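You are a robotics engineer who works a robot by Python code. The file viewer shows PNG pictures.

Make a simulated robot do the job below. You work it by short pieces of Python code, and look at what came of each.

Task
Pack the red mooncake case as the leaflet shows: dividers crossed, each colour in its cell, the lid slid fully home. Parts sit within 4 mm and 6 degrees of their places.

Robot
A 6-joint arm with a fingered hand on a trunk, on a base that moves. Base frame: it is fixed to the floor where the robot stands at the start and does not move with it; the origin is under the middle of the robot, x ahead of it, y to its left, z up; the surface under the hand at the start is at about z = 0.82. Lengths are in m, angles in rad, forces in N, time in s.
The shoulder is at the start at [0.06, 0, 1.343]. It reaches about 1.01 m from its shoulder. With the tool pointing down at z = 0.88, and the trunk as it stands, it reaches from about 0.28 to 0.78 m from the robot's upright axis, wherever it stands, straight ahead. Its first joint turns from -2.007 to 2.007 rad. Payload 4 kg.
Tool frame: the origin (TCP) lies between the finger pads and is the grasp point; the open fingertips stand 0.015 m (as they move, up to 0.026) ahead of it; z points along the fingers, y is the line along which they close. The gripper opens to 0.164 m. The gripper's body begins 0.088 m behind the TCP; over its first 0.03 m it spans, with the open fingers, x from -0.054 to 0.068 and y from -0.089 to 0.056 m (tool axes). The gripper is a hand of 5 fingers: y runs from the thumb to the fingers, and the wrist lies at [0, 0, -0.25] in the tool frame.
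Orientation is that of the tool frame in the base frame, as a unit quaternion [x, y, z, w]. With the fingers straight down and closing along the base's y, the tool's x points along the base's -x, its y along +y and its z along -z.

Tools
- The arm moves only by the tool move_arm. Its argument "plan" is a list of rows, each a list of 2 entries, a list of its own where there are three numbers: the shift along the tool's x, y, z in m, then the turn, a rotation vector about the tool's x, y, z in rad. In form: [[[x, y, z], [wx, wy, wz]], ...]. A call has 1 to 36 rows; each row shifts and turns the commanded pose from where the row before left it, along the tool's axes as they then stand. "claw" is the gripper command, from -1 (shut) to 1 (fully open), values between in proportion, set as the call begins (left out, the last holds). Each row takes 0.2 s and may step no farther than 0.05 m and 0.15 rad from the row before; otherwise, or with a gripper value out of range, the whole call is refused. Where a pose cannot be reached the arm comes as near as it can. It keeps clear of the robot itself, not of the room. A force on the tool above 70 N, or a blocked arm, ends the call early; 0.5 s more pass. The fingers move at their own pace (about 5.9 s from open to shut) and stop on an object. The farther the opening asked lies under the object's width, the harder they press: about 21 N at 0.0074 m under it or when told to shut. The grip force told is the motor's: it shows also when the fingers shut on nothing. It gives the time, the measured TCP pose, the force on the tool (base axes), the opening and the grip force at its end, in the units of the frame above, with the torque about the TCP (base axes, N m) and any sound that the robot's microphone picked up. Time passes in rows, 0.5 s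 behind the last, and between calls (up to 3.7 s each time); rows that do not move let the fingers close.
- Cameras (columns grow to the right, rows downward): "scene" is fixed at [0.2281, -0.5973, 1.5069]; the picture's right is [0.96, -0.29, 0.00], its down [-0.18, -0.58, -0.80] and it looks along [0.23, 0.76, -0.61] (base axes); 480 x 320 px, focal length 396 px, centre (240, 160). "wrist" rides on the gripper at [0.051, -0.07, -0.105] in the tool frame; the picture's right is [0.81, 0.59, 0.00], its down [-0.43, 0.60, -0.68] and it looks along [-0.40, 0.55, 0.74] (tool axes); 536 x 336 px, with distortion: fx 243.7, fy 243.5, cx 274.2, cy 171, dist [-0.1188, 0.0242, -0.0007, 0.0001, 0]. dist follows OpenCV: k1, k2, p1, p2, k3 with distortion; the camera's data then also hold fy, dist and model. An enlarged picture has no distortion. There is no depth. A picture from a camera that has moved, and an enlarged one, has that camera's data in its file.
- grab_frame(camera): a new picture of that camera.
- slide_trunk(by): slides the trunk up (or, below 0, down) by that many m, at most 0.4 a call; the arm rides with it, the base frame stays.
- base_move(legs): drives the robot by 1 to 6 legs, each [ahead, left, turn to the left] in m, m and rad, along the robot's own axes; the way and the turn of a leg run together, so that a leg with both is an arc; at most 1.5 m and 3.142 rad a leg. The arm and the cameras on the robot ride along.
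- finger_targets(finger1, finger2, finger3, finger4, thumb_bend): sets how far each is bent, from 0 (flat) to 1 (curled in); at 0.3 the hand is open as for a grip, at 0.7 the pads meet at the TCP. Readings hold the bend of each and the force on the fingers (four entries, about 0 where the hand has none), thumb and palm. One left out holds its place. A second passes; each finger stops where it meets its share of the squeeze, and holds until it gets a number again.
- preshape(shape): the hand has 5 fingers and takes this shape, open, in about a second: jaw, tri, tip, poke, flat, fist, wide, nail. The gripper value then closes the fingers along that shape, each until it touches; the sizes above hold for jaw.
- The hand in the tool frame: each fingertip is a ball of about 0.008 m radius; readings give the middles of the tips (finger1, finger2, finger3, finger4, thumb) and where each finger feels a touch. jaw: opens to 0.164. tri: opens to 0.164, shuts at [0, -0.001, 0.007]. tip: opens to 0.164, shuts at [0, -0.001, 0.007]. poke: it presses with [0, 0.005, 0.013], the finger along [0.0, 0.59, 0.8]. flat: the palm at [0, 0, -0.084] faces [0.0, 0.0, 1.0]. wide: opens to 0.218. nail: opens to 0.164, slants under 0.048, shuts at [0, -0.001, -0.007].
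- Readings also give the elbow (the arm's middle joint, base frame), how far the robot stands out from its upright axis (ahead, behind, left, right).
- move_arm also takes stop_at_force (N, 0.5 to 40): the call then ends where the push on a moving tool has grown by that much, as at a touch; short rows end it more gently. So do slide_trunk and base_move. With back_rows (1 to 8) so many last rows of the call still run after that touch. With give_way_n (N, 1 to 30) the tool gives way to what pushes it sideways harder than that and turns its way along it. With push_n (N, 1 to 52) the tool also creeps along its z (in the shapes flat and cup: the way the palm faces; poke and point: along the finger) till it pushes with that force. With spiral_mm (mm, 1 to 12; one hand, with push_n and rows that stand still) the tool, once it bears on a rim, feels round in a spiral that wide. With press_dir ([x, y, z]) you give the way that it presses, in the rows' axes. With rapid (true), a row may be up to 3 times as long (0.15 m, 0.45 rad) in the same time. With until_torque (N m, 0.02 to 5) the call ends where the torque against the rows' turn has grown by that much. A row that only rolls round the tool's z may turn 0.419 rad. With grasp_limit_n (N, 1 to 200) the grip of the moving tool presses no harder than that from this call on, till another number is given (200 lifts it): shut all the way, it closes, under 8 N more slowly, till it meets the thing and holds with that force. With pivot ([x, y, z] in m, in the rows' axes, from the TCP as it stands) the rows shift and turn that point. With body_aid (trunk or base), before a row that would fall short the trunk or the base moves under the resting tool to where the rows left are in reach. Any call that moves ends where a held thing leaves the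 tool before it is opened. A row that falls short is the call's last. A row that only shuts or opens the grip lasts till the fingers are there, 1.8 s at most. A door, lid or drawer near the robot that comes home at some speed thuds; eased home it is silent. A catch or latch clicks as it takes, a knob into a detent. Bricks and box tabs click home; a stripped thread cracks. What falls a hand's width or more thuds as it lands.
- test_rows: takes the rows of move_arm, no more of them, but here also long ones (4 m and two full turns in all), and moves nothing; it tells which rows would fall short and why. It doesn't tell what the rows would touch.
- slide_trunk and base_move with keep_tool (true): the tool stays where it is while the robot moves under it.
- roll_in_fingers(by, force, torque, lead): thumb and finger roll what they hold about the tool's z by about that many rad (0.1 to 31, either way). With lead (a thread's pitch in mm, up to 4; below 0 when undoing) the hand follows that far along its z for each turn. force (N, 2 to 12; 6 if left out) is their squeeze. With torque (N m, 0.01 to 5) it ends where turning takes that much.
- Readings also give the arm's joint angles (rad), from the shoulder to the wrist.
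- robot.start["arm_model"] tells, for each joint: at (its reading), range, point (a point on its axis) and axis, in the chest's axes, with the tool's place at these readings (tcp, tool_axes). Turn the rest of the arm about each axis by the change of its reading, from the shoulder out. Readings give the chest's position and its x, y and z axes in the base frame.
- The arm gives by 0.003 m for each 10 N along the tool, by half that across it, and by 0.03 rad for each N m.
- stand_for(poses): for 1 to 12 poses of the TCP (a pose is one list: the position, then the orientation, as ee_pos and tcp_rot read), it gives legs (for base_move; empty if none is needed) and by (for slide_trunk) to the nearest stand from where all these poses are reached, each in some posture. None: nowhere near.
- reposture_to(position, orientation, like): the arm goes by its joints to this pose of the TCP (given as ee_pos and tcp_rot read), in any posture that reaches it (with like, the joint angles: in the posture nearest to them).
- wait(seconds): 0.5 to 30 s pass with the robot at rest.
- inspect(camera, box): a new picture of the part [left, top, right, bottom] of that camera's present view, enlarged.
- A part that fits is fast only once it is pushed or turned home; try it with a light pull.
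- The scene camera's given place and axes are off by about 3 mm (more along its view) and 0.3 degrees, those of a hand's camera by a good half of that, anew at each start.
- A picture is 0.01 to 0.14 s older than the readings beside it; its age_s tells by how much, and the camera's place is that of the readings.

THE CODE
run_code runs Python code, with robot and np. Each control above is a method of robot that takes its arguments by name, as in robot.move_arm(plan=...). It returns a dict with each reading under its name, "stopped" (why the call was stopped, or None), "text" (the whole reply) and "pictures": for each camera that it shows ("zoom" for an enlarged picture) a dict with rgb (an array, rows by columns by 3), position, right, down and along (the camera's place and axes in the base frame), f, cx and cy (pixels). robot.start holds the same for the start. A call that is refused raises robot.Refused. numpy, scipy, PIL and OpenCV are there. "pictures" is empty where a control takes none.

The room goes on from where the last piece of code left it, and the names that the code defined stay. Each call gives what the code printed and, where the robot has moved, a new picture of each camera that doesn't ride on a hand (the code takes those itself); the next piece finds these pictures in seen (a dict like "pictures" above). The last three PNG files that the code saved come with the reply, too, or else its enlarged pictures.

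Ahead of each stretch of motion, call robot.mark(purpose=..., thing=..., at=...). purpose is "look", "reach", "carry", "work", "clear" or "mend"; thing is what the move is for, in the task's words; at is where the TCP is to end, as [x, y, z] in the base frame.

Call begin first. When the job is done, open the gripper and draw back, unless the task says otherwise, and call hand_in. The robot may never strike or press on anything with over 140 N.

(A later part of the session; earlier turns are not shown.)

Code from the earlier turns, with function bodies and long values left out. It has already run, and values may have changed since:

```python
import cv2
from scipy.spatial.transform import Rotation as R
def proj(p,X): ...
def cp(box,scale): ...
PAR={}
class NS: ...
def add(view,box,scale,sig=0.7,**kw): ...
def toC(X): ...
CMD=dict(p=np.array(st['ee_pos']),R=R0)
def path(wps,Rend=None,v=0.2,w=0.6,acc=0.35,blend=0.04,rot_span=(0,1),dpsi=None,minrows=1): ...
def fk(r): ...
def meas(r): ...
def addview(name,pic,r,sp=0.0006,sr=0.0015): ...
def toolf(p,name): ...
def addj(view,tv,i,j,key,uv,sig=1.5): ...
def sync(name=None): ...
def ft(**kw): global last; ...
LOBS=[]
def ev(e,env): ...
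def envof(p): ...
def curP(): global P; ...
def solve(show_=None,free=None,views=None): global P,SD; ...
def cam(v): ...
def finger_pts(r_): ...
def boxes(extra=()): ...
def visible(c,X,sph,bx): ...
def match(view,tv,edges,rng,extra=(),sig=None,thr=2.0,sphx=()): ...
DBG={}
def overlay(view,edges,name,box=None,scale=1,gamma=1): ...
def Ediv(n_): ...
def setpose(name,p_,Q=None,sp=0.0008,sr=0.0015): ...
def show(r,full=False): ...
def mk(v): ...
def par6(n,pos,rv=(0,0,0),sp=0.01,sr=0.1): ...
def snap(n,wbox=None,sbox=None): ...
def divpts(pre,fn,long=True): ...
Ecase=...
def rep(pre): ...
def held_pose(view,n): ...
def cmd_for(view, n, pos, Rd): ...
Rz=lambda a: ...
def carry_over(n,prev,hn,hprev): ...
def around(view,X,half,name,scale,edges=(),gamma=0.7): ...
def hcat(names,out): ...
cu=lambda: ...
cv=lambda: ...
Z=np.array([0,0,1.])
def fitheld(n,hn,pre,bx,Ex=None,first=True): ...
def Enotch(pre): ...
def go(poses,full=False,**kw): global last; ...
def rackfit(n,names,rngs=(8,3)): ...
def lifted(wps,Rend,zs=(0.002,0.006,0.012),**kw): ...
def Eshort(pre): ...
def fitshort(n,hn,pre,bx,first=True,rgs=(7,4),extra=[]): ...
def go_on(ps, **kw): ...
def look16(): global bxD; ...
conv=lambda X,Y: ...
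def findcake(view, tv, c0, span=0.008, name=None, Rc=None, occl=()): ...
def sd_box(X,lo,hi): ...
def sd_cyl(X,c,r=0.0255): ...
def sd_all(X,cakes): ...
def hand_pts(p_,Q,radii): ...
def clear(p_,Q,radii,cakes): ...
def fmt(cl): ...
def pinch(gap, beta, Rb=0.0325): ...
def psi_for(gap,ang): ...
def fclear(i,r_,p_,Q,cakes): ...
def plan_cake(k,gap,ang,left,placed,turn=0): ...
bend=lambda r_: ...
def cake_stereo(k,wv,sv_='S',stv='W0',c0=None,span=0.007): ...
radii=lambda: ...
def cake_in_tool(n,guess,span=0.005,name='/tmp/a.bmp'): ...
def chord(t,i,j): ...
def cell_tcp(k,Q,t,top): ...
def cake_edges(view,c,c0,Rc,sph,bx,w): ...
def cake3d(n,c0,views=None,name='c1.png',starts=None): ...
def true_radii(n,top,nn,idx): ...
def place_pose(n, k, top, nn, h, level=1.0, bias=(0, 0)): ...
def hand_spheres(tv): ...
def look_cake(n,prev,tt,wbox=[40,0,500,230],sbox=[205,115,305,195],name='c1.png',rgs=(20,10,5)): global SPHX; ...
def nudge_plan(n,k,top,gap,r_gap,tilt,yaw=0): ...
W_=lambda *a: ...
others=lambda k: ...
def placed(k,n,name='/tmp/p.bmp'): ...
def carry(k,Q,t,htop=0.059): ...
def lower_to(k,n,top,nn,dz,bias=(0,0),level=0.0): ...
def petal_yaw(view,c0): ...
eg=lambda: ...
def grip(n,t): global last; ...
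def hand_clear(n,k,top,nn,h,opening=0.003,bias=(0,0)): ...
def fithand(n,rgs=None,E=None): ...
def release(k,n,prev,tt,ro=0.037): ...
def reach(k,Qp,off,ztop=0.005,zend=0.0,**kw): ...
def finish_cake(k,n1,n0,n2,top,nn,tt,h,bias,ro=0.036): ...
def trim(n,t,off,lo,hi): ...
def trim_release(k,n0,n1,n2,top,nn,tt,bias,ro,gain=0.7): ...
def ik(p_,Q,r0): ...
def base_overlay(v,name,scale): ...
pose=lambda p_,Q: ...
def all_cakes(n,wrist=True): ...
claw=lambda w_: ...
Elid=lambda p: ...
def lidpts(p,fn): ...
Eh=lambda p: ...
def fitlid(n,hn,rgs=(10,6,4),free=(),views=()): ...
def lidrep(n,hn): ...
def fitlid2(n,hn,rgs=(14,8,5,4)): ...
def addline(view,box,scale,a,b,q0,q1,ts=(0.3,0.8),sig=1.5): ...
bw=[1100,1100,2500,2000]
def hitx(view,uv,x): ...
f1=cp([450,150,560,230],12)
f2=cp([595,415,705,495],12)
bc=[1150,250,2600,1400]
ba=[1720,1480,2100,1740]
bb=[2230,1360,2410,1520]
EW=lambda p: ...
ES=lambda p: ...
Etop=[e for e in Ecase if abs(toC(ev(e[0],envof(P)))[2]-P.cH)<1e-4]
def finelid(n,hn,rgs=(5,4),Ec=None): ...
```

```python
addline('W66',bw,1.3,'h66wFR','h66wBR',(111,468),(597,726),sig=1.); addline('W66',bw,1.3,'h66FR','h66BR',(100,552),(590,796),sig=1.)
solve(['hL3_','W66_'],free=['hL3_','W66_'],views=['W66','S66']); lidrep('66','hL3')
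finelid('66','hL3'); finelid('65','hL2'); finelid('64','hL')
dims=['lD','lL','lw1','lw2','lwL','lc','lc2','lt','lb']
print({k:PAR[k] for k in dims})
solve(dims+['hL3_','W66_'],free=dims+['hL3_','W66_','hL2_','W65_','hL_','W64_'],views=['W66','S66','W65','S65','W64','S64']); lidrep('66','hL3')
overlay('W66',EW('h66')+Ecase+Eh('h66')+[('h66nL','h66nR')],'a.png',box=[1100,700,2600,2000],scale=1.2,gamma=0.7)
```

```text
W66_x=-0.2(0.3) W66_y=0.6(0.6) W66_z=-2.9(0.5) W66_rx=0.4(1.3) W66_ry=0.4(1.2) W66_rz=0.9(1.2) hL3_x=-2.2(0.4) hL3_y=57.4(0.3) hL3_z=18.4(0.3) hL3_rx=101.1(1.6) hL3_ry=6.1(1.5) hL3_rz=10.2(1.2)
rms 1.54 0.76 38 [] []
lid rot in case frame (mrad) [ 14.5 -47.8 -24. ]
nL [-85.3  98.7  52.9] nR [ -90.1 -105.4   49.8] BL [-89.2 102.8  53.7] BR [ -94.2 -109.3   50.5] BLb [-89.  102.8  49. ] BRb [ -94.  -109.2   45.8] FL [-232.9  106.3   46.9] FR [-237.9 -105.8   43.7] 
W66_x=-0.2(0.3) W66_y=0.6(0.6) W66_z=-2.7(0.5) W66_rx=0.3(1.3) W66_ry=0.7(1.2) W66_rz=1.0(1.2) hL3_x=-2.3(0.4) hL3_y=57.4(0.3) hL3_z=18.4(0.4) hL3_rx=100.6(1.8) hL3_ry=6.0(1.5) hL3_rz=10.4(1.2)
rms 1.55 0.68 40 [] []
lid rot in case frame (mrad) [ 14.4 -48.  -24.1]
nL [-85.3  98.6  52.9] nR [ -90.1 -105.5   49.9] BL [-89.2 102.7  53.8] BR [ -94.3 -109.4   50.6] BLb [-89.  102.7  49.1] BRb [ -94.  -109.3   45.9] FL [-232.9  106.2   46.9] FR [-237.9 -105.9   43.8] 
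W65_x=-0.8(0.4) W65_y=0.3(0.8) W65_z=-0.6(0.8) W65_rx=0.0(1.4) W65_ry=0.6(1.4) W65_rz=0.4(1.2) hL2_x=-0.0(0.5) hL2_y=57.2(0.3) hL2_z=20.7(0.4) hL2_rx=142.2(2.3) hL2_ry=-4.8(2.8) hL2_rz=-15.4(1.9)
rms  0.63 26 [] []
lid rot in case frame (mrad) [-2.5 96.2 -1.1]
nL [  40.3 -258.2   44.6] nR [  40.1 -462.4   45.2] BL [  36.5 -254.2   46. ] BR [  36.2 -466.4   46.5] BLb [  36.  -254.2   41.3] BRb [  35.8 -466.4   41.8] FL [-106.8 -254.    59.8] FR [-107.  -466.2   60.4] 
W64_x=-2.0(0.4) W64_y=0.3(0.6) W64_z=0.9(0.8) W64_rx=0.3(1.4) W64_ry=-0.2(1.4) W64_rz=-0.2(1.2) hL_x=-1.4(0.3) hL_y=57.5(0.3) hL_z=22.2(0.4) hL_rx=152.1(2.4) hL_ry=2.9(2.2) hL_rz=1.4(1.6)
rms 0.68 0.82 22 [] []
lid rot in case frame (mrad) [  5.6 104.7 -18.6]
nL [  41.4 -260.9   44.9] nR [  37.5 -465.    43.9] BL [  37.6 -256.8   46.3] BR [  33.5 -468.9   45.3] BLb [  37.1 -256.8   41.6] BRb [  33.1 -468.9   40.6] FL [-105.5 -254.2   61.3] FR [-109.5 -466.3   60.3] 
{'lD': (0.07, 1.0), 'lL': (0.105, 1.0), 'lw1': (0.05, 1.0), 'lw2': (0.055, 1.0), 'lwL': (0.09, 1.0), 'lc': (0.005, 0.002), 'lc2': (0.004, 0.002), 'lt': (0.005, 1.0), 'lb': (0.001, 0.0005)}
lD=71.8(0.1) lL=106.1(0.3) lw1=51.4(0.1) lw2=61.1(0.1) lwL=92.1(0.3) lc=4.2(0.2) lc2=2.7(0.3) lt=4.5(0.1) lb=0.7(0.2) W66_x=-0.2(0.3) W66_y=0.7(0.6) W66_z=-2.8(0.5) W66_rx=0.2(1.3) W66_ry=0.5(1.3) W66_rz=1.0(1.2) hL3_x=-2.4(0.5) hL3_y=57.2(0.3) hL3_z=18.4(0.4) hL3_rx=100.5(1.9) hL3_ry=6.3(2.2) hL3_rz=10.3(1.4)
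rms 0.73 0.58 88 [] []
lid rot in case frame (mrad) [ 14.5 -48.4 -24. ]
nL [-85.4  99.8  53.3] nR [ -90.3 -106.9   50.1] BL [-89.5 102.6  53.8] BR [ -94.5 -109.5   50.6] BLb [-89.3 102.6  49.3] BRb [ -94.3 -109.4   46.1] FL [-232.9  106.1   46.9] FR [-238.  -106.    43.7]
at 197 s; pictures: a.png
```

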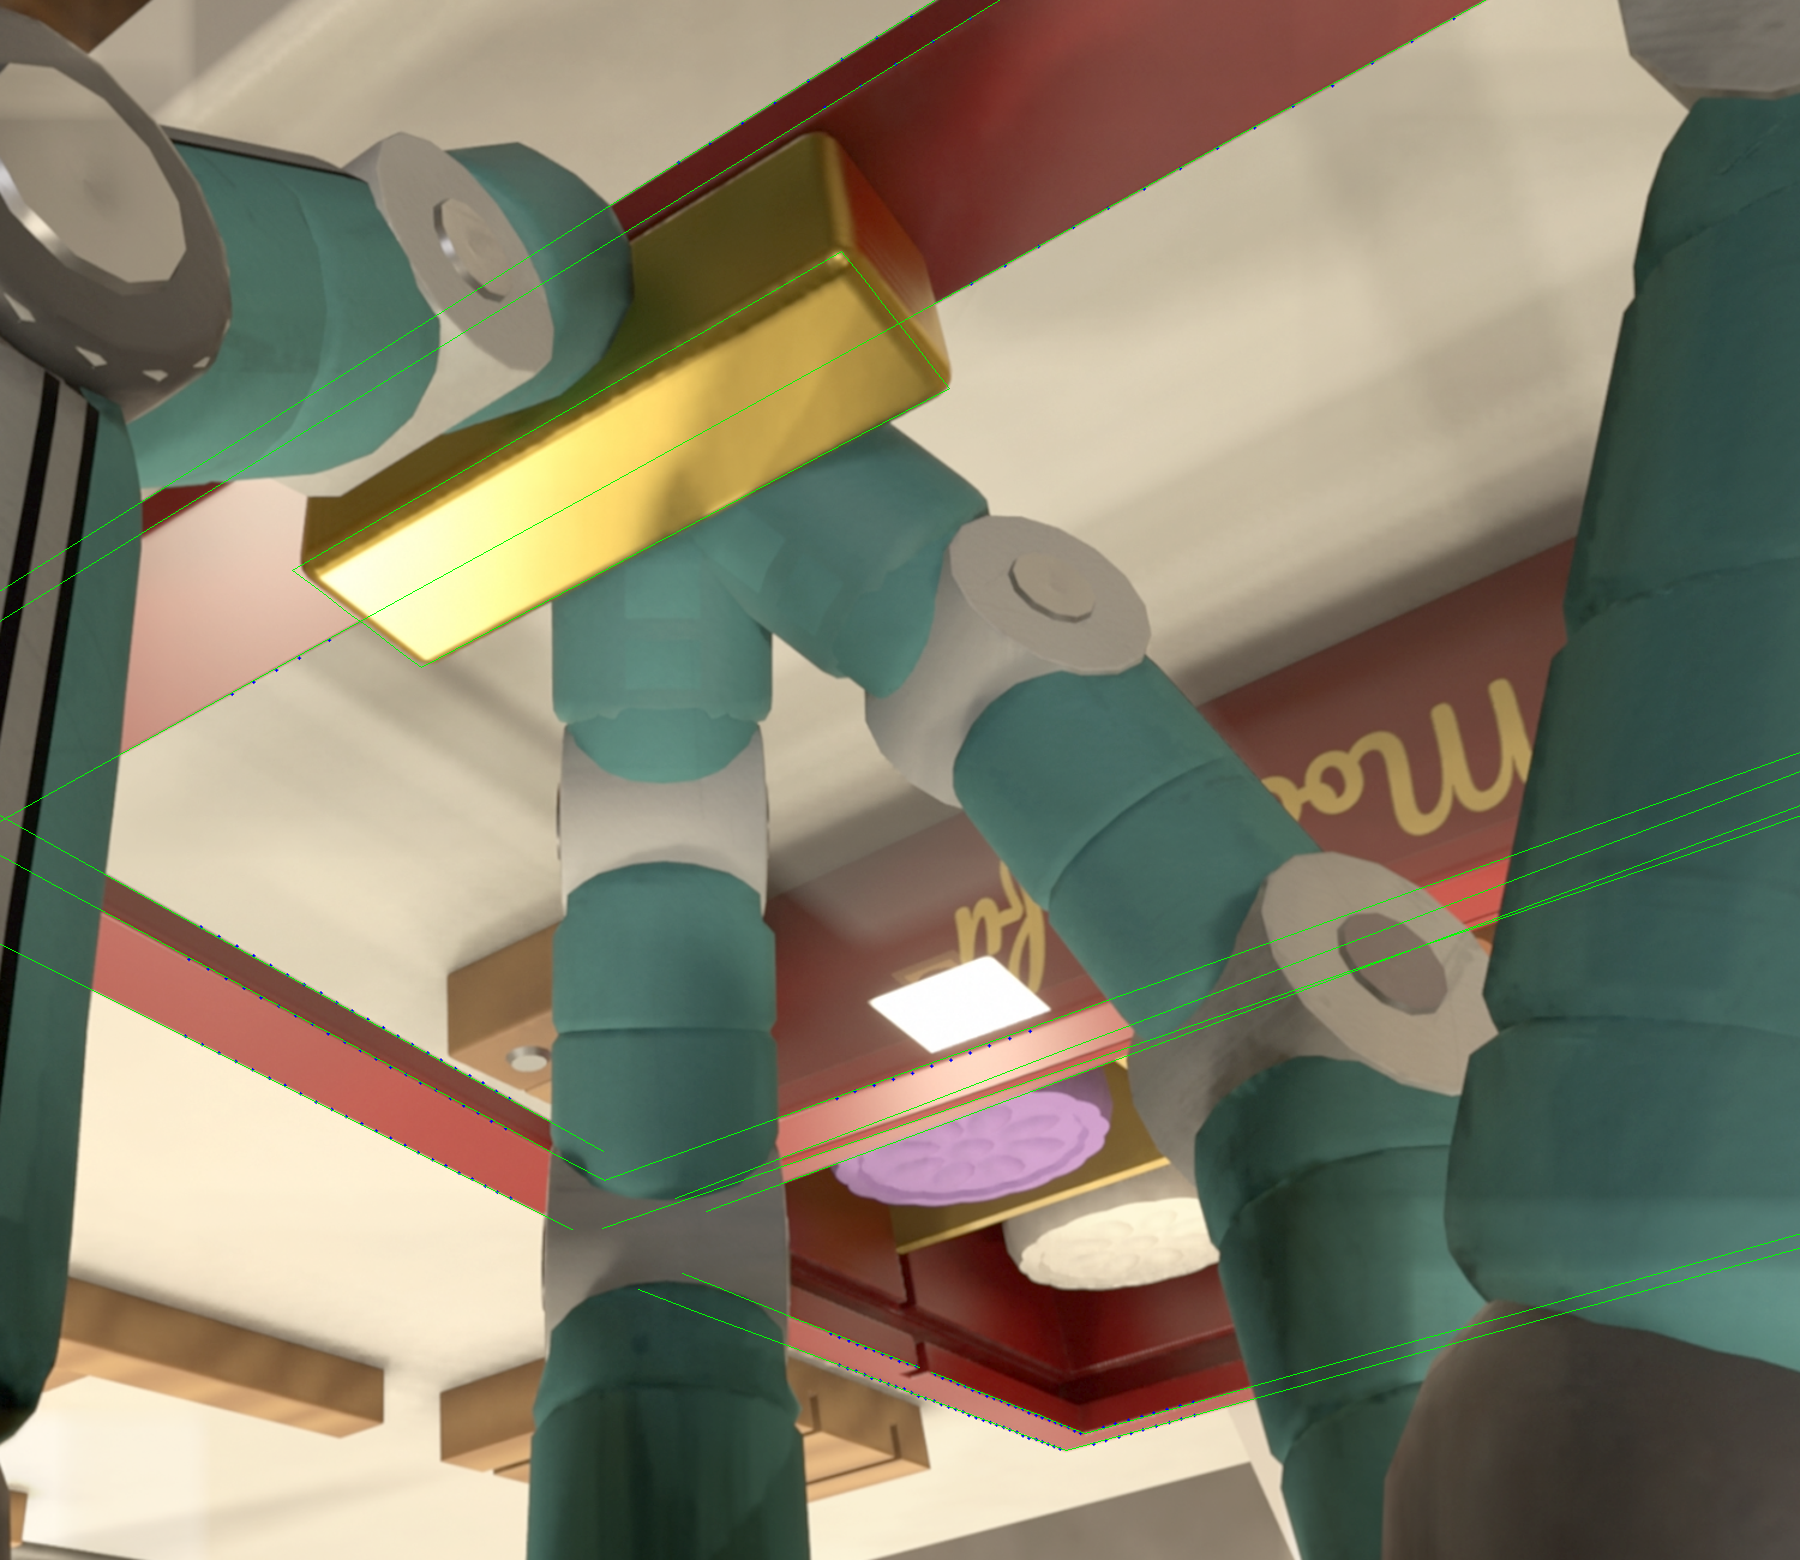

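```python
def coarselid(n,hn,iters=14,N=1500,sr=(0.02,0.012,0.018),st_=0.0008,sh=0.001,Ec=None):
    W,S='W'+n,'S'+n; bx=lidpts('h'+n,'H("%s","%s"'%(W,hn)); env=envof(P); to,TM=toolf(P,W); piv=to+TM@np.array([0,-0.005,0.005])
    s1,s2=hand_spheres(W); B_=boxes(bx); sets=[]
    for vw,E,islid in [(W,EW('h'+n),1),(S,ES('h'+n),1),(W,Ec or Etop,0)]:
        c=cam(vw); Xs=[];Ds=[]; H,Wd=c['rgb'].shape[:2]
        for a,b in E:
            A,B=ev(a,env),ev(b,env); X=A+(B-A)*np.linspace(.02,.98,max(5,int(np.linalg.norm(B-A)/0.003)))[:,None]; q=proj(c,X)
            ok=visible(c,X,s1+(s2 if vw==S else []),B_)&(q[:,0]>20)&(q[:,0]<Wd-20)&(q[:,1]>20)&(q[:,1]<H-20)
            d=proj(c,X[ok]+(B-A)*1e-3)-q[ok]; Xs.append(X[ok]); Ds.append(d/np.linalg.norm(d,axis=1)[:,None])
        gs=[]
        for sg in ((6,3,1.5) if vw==W else (3,1.6,1.0)):
            f=cv2.GaussianBlur(np.log(c['rgb'].astype(np.float32)+25),(0,0),sg); gs.append((cv2.Sobel(f,cv2.CV_32F,1,0)*sg,cv2.Sobel(f,cv2.CV_32F,0,1)*sg))
        sets.append((vw,c,np.vstack(Xs),np.vstack(Ds),islid,gs))
    def score(T,lv):
        Rm=R.from_rotvec(T[:,:3]@TM.T).as_matrix(); tot=0
        for vw,c,X,D,islid,gs in sets:
            if not len(X): continue
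            if islid:
                Y=np.einsum('nij,mj->nmi',Rm,X-piv)+piv+T[:,None,3:6]
                if vw==S: Y=Y+T[:,None,6:9]
            else: Y=X[None]-T[:,None,6:9]
            q=proj(c,Y).astype(np.float32); gx,gy=gs[lv]
            g=np.linalg.norm(cv2.remap(gx,q[...,0],q[...,1],1)*(-D[None,:,1:2])+cv2.remap(gy,q[...,0],q[...,1],1)*D[None,:,0:1],axis=2)
            tot=tot+np.sqrt(g).sum(1)
        return tot
    rs=np.random.RandomState(0); mu=np.zeros(9); Cv=np.diag(np.r_[sr,[st_]*3,[sh]*3]**2)
    for it in range(iters):
        T=rs.multivariate_normal(mu,Cv,N); sc=score(T,min(2,it*3//iters)); el=T[np.argsort(-sc)[:60]]
        Cv=0.5*np.cov(el.T)+0.5*(el-mu).T@(el-mu)/len(el); mu=el.mean(0)
    o,Q=held_pose(W,hn); dR=R.from_rotvec(TM@mu[:3]); o2=dR.apply(o-piv)+piv+mu[3:6]
    Mh=R.from_rotvec(mu[:3])*R.from_rotvec([getattr(P,hn+'_r'+k) for k in 'xyz'])
    for k,a,b,h in zip('xyz',TM.T@(o2-to),Mh.as_rotvec(),mu[6:]): setattr(P,hn+'_'+k,a); setattr(P,hn+'_r'+k,b); setattr(P,W+'_'+k,getattr(P,W+'_'+k)+h)
    curP(); print('coarse',np.round(mu*1000,1))
def looklid(n,prev,pics=True):
    snap(n,[120,0,450,336],[135,115,305,225]); carry_over(n,prev,'k'+n,'hL3' if prev=='66' else 'k'+prev)
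    coarselid(n,'k'+n); finelid(n,'k'+n)
    if pics:
        overlay('W'+n,EW('h'+n)+Ecase+Eh('h'+n),'a.png',scale=0.6,gamma=0.7); DBG['S'+n]=[]
        overlay('S'+n,ES('h'+n), 'b.png',scale=1.6,gamma=0.7); overlay('S'+n,[], 'c.png',box=[330,70,730,530],scale=3,gamma=0.6)
pp,QQ=cmd_for('W66','hL3',P.C(-0.156,0,0.0484),Rz(P.cyaw))
print(np.round(toC(pp),4),np.round(toC(CMD['p']),4))
robot.mark(purpose='carry',thing='lid',at=pp.tolist())
go(path([pp],QQ,v=0.02,w=0.1,minrows=4))
looklid('67','66')
```

```text
[-0.2147  0.0012  0.0638] [-0.2229  0.0007  0.0613]
t 198.5 stop None pos [0.2702, 0.2008, 0.8833] err [ 0.3  0.9 -2.7] rot err [-1.4 -1.  -0.4] F [-0.2, 0.2, -0.8] T [0.01, 0.08, -0.03] gap 0.0192 grip 20.9
  bend [0.23, 0.7, 0.7, 0.27, 0.63] ff [0.0, 15.8, 0.0, 0.1, 15.8, 0.0] r,z [(98.8, 3.6), (8.2, 5.1), (10.2, 5.2), (93.6, 4.7), (18.8, 5.9)] {'touch': [None, [0.0026, 0.0041, 0.0048], None, None, [-0.0002, -0.0138, 0.005]]}
coarse [-2.   1.8 -0.3  0.4 -0.6 -0.5 -1.3  0.9  1.1]
W67_x=-1.3(0.3) W67_y=1.2(0.6) W67_z=-2.1(0.5) W67_rx=0.8(1.4) W67_ry=-0.2(1.2) W67_rz=0.4(1.2) k67_x=-2.6(0.4) k67_y=57.3(0.3) k67_z=18.5(0.4) k67_rx=97.5(2.3) k67_ry=7.3(1.7) k67_rz=11.1(1.4)
rms  0.65 40 [] []
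lid rot in case frame (mrad) [-4.9 -2.8  1.8]
nL [-81.1 104.2  48. ] nR [ -80.7 -102.5   49.1] BL [-85.2 106.9  48.7] BR [ -84.8 -105.3   49.7] BLb [-85.2 106.8  44.2] BRb [ -84.8 -105.3   45.3] FL [-228.9  106.6   48.3] FR [-228.5 -105.5   49.3]
at 198 s; pictures: scene, a.png, c.png
```

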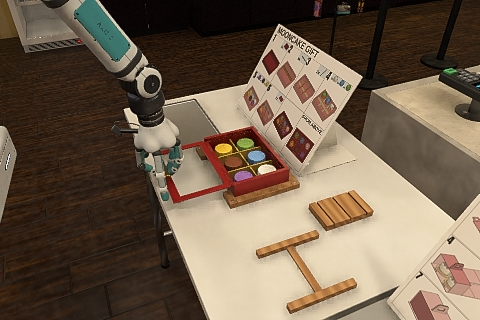

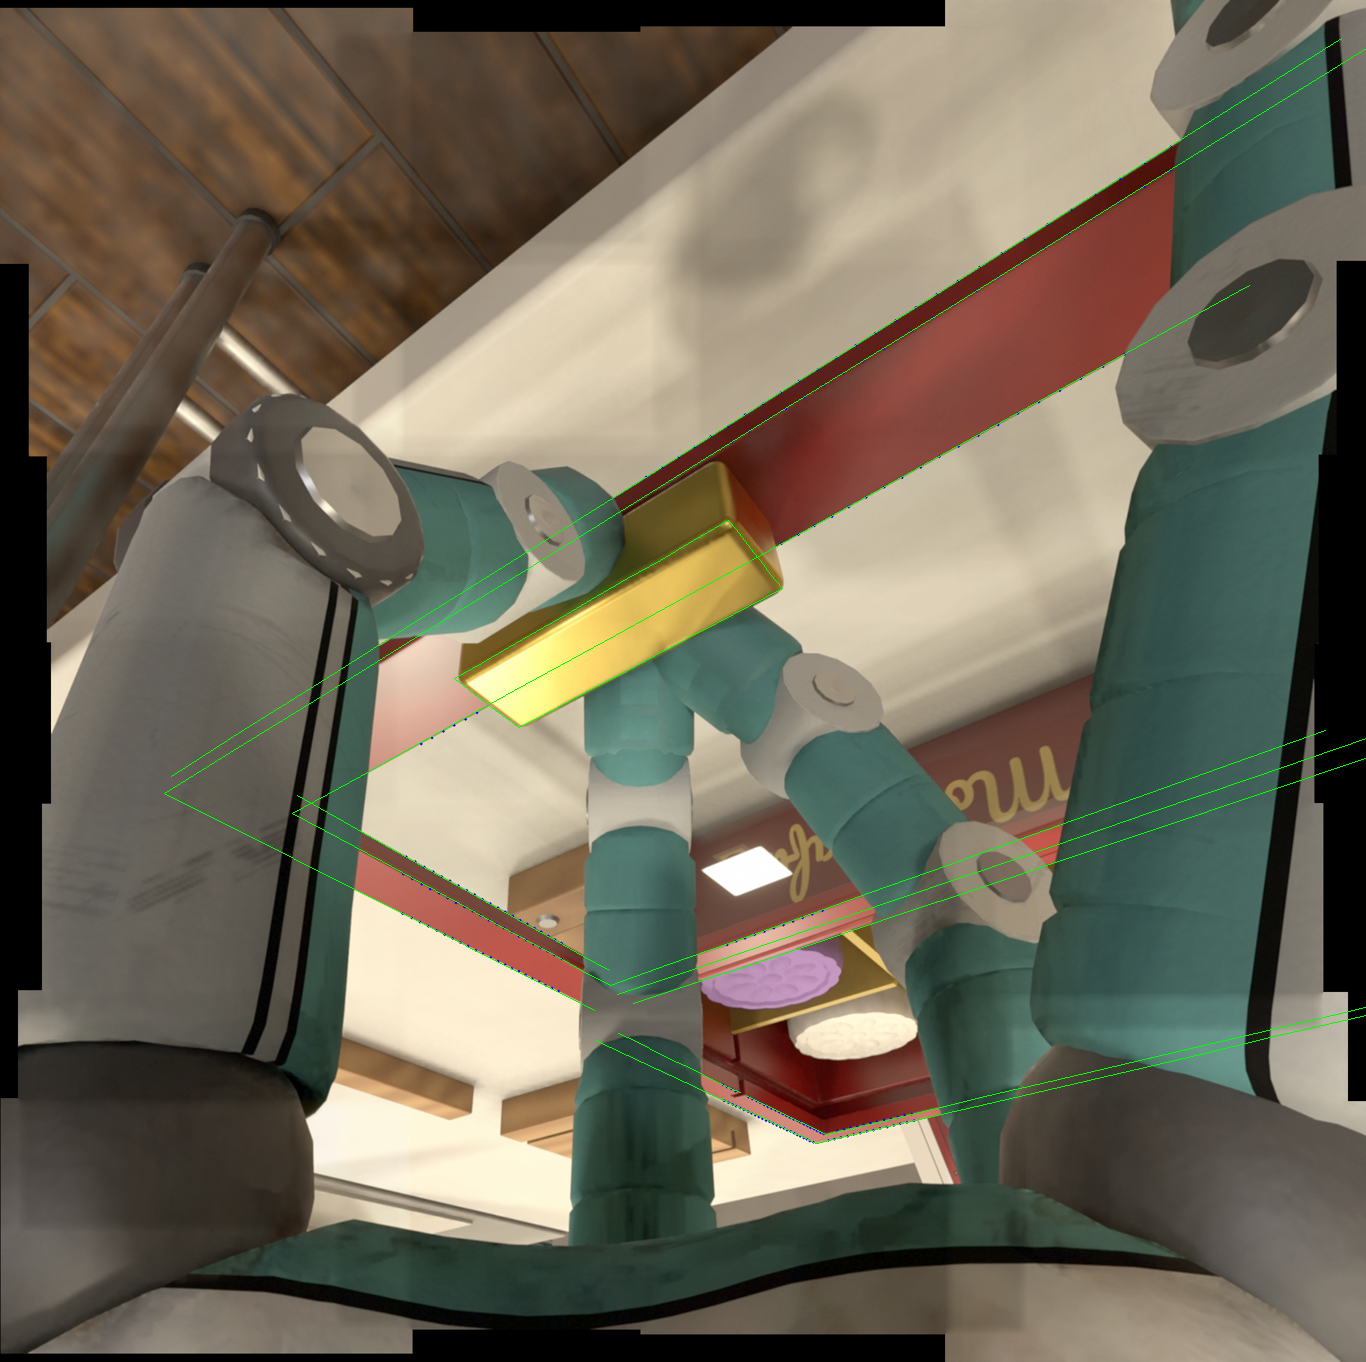

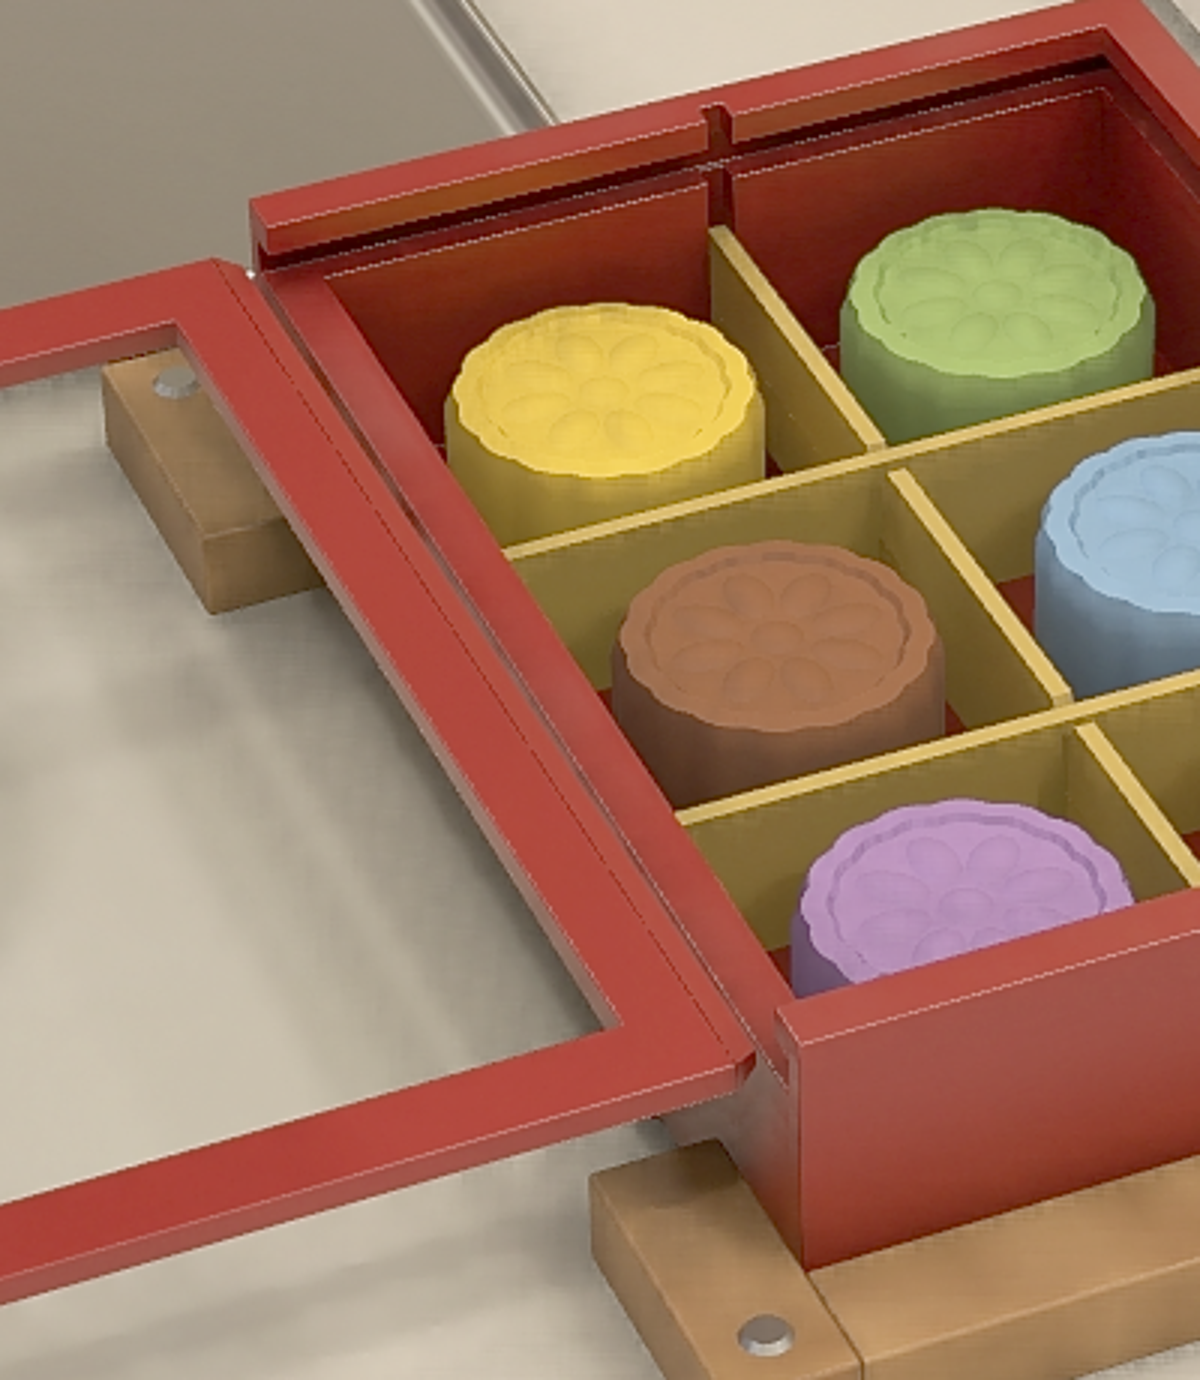

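```python
home=CMD['p']+cu()*0.154-0.0009*Z-0.0005*cv()
robot.mark(purpose='work',thing='lid',at=home.tolist())
p0=CMD['p'].copy(); Q0=CMD['R']; Q1=R.from_rotvec(cu()*0.003)*Q0; d=-0.0009*Z-0.0005*cv()
ps=[(p0+d+cu()*s_,Q1) for s_ in (0.0015,0.004,0.007,0.010,0.014,0.018,0.022,0.026)]
go(ps,stop_at_force=5)
looklid('68','67')
```

```text
t 200.4 stop None pos [0.2952, 0.2028, 0.8839] err [-0.5  0.2 -1.2] rot err [-4.3 -1.3 -0.4] F [0.5, 0.1, -1.1] T [0.0, 0.03, 0.03] gap 0.0192 grip 20.6
  bend [0.23, 0.7, 0.7, 0.27, 0.63] ff [0.0, 15.9, 0.0, 0.0, 15.8, 0.0] r,z [(98.8, 3.6), (8.2, 5.1), (10.2, 5.2), (93.6, 4.7), (18.8, 5.9)] {'touch': [None, [0.0035, 0.0036, 0.0041], None, None, [0.0, -0.0134, 0.0049]]}
coarse [ 2.1  4.2  0.1  0.3 -0.4 -0.1 -1.4  0.6  1.3]
W68_x=-2.5(0.3) W68_y=1.3(0.6) W68_z=-1.0(0.5) W68_rx=0.5(1.4) W68_ry=-0.2(1.2) W68_rz=1.1(1.3) k68_x=-2.5(0.4) k68_y=57.3(0.3) k68_z=18.4(0.4) k68_rx=99.8(2.2) k68_ry=11.9(1.7) k68_rz=11.8(1.4)
rms  0.51 38 [] []
lid rot in case frame (mrad) [-0.5 -0.5  1.9]
nL [-56.2 104.   48.6] nR [ -55.8 -102.7   48.7] BL [-60.4 106.7  49.3] BR [ -60.  -105.4   49.4] BLb [-60.4 106.7  44.8] BRb [ -60.  -105.4   44.9] FL [-204.   106.5   49.2] FR [-203.6 -105.7   49.3]
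at 200 s; pictures: scene, a.png, c.png
```

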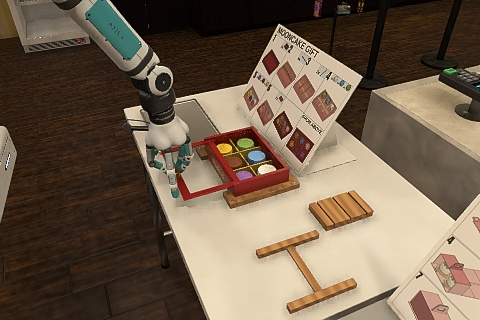

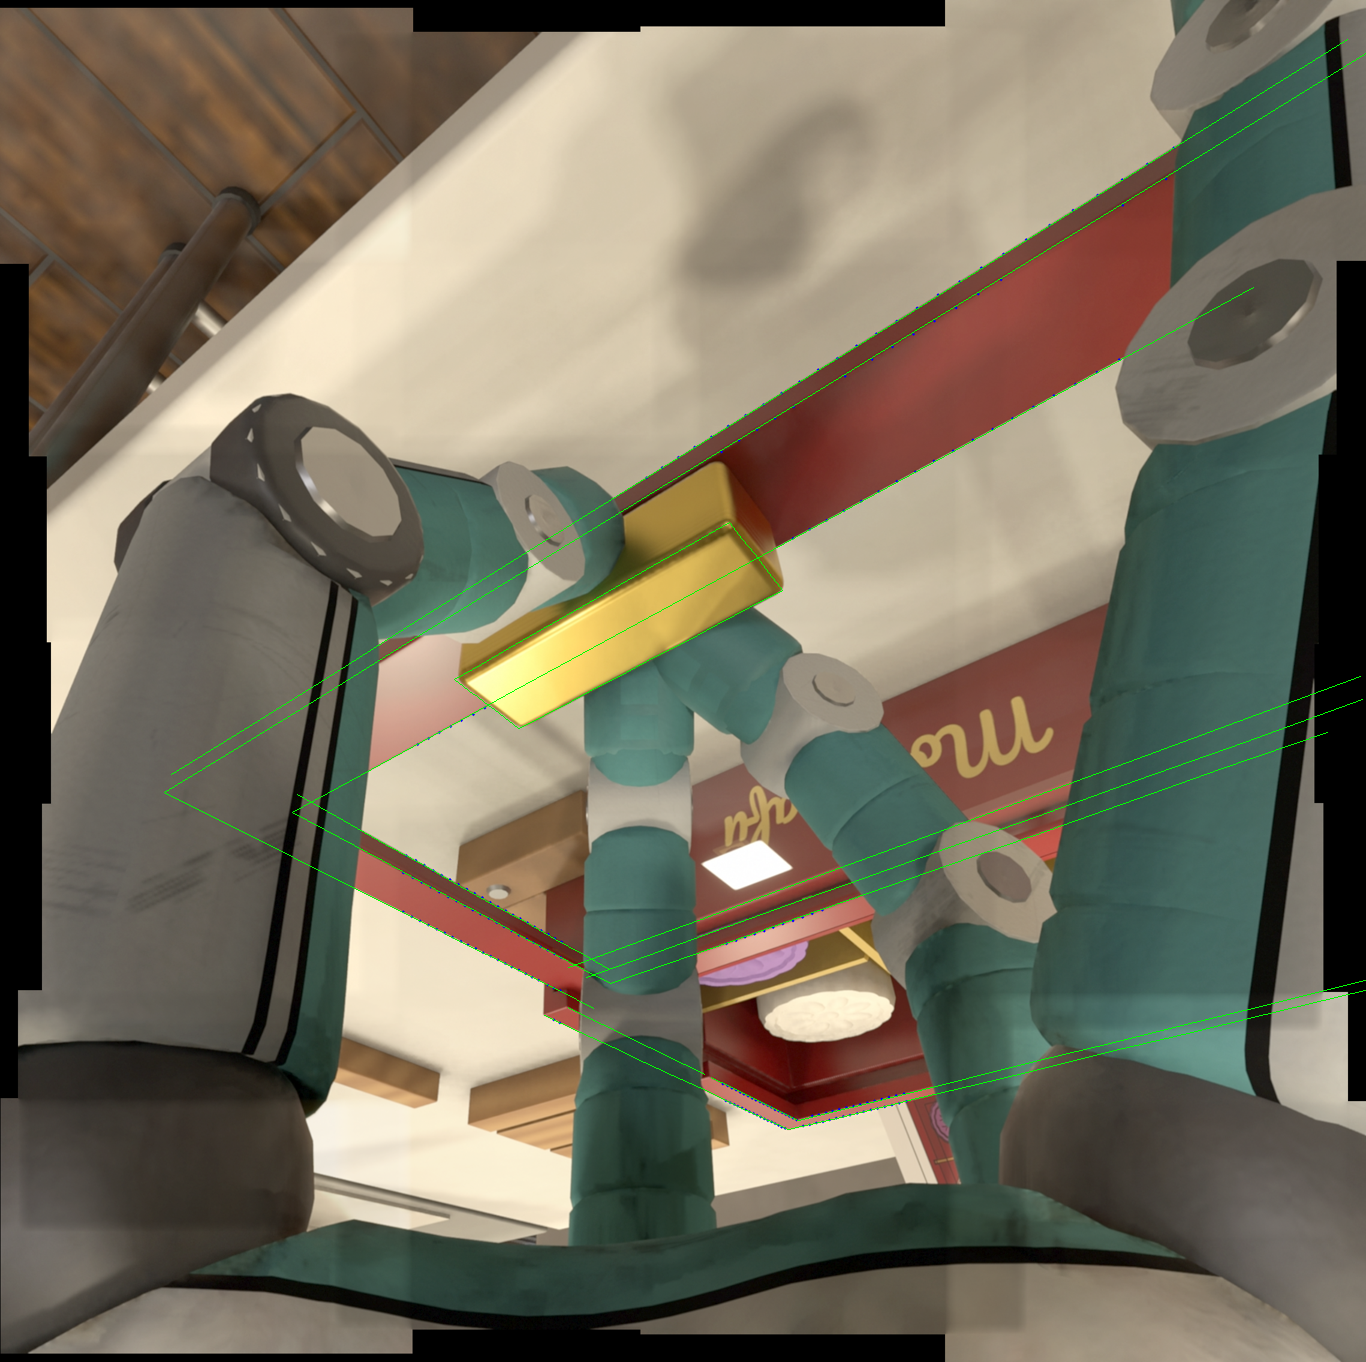

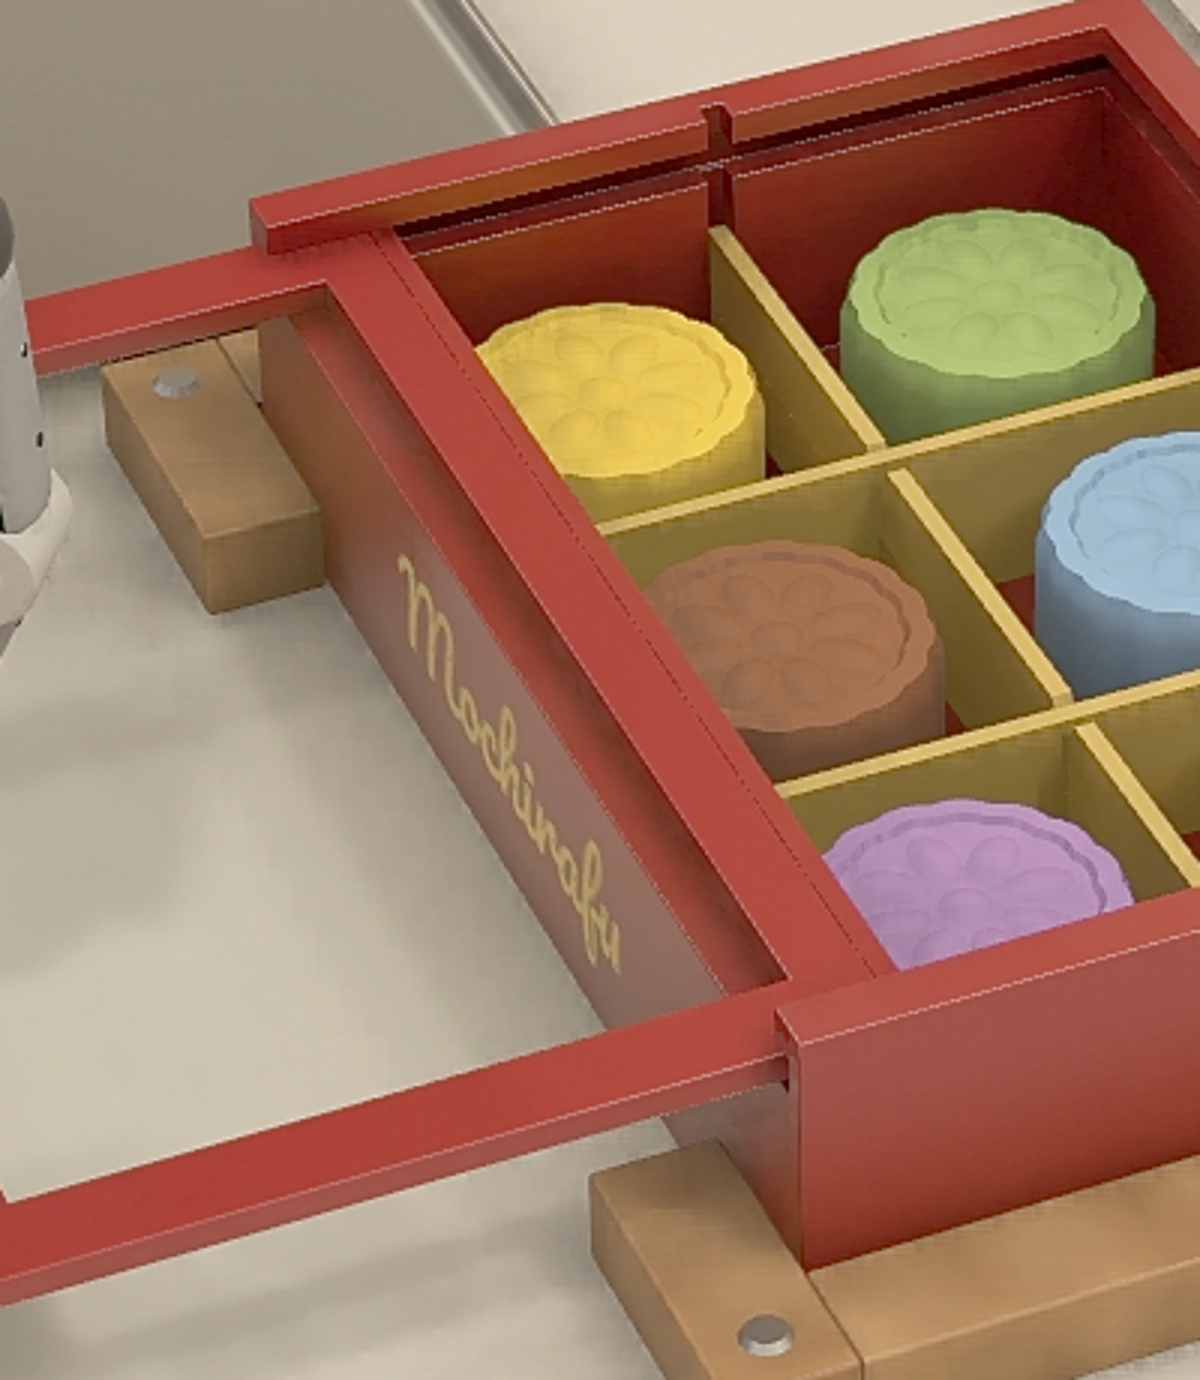

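```python
p0=CMD['p'].copy(); d=-0.0012*Z-0.0004*cv()
home=p0+d+cu()*0.129
robot.mark(purpose='work',thing='lid',at=home.tolist())
ss=np.cumsum([0.003]+[0.00495]*23+[0.003,0.0025,0.002,0.002,0.0015,0.0015,0.0015,0.001,0.001,0.001,0.001])
print(len(ss),ss[-1])
ps=[(p0+d*min(1,s_/0.03)+cu()*s_,CMD['R']) for s_ in ss]
go(ps,stop_at_force=6,full=True)
print('travel',(CMD['p']-p0)@cu())
snap('69',[40,0,536,336],[175,100,320,225]); carry_over('69','68','k69','k68'); lidpts('h69','H("W69","k69"')
overlay('W69',[],'a.png',scale=0.55,gamma=0.7); overlay('S69',[],'b.png',scale=1.8,gamma=0.7)
```

```text
35 0.13485
t 204.3 stop stopped in row 17: the force on the tool changed by as much as was asked; the commanded pose now lies on the row's line, as far along as the tool got pos [0.3664, 0.212, 0.8817] err [ 0.3  1.2 -2.2] rot err [-4.1 -4.1 -0.4] F [2.4, 0.9, 1.7] T [0.01, 0.06, -0.02] gap 0.0189 grip 20.7
  bend [0.23, 0.71, 0.7, 0.27, 0.63] ff [0.1, 17.5, 13.4, 0.0, 15.8, 0.0] r,z [(98.8, 3.6), (8.2, 5.1), (9.5, 5.0), (93.6, 4.7), (18.8, 5.9)] {'touch': [None, [0.003, 0.0035, 0.0026], [-0.0043, 0.0043, 0.0049], None, [-0.0003, -0.0137, 0.0052]]}
time: 204.3
ee_pos: [0.3664, 0.212, 0.8817]
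tcp_rot: [0.657, 0.752, 0.034, 0.039]
force: [2.4, 0.9, 1.7]
ft_torque: [0.01, 0.06, -0.02]
finger_gap: 0.0189
finger_force: 20.7
shape: tri
bend: [0.23, 0.71, 0.7, 0.27, 0.63]
finger forces: [0.1, 17.5, 13.4, 0.0, 15.8, 0.0]
fingertips: [[0.0936, -0.0315, 0.0036], [0.005, 0.0065, 0.0051], [-0.006, 0.0074, 0.005], [-0.0889, -0.0294, 0.0047], [-0.0003, -0.0188, 0.0059]]
touch: [-, [0.003, 0.0035, 0.0026], [-0.0043, 0.0043, 0.0049], -, [-0.0003, -0.0137, 0.0052]]
joint angles: [-0.403, 0.663, 0.0, 1.817, -0.072, 0.567, 0.332]
elbow: [0.0839, 0.0967, 1.4269]
joints allow a turn about the tool's z of: [2.618, -3.316]
trunk travel left (down, up): [-0.702, 0.288]
robot x, y, heading: [-0.2057, -0.0002, 0.002]
stands out: [0.621, 0.311, 0.31, 0.308]
chest position: [-0.2021, 0.0019, 1.172]
chest axes: [[1.0, 0.006, -0.0017], [-0.006, 1.0, -0.0017], [0.0017, 0.0017, 1.0]]
stopped in row 17: the force on the tool changed by as much as was asked; the commanded pose now lies on the row's line, as far along as the tool got
travel 0.07088668958048688
at 204 s; pictures: scene, a.png, b.png
```

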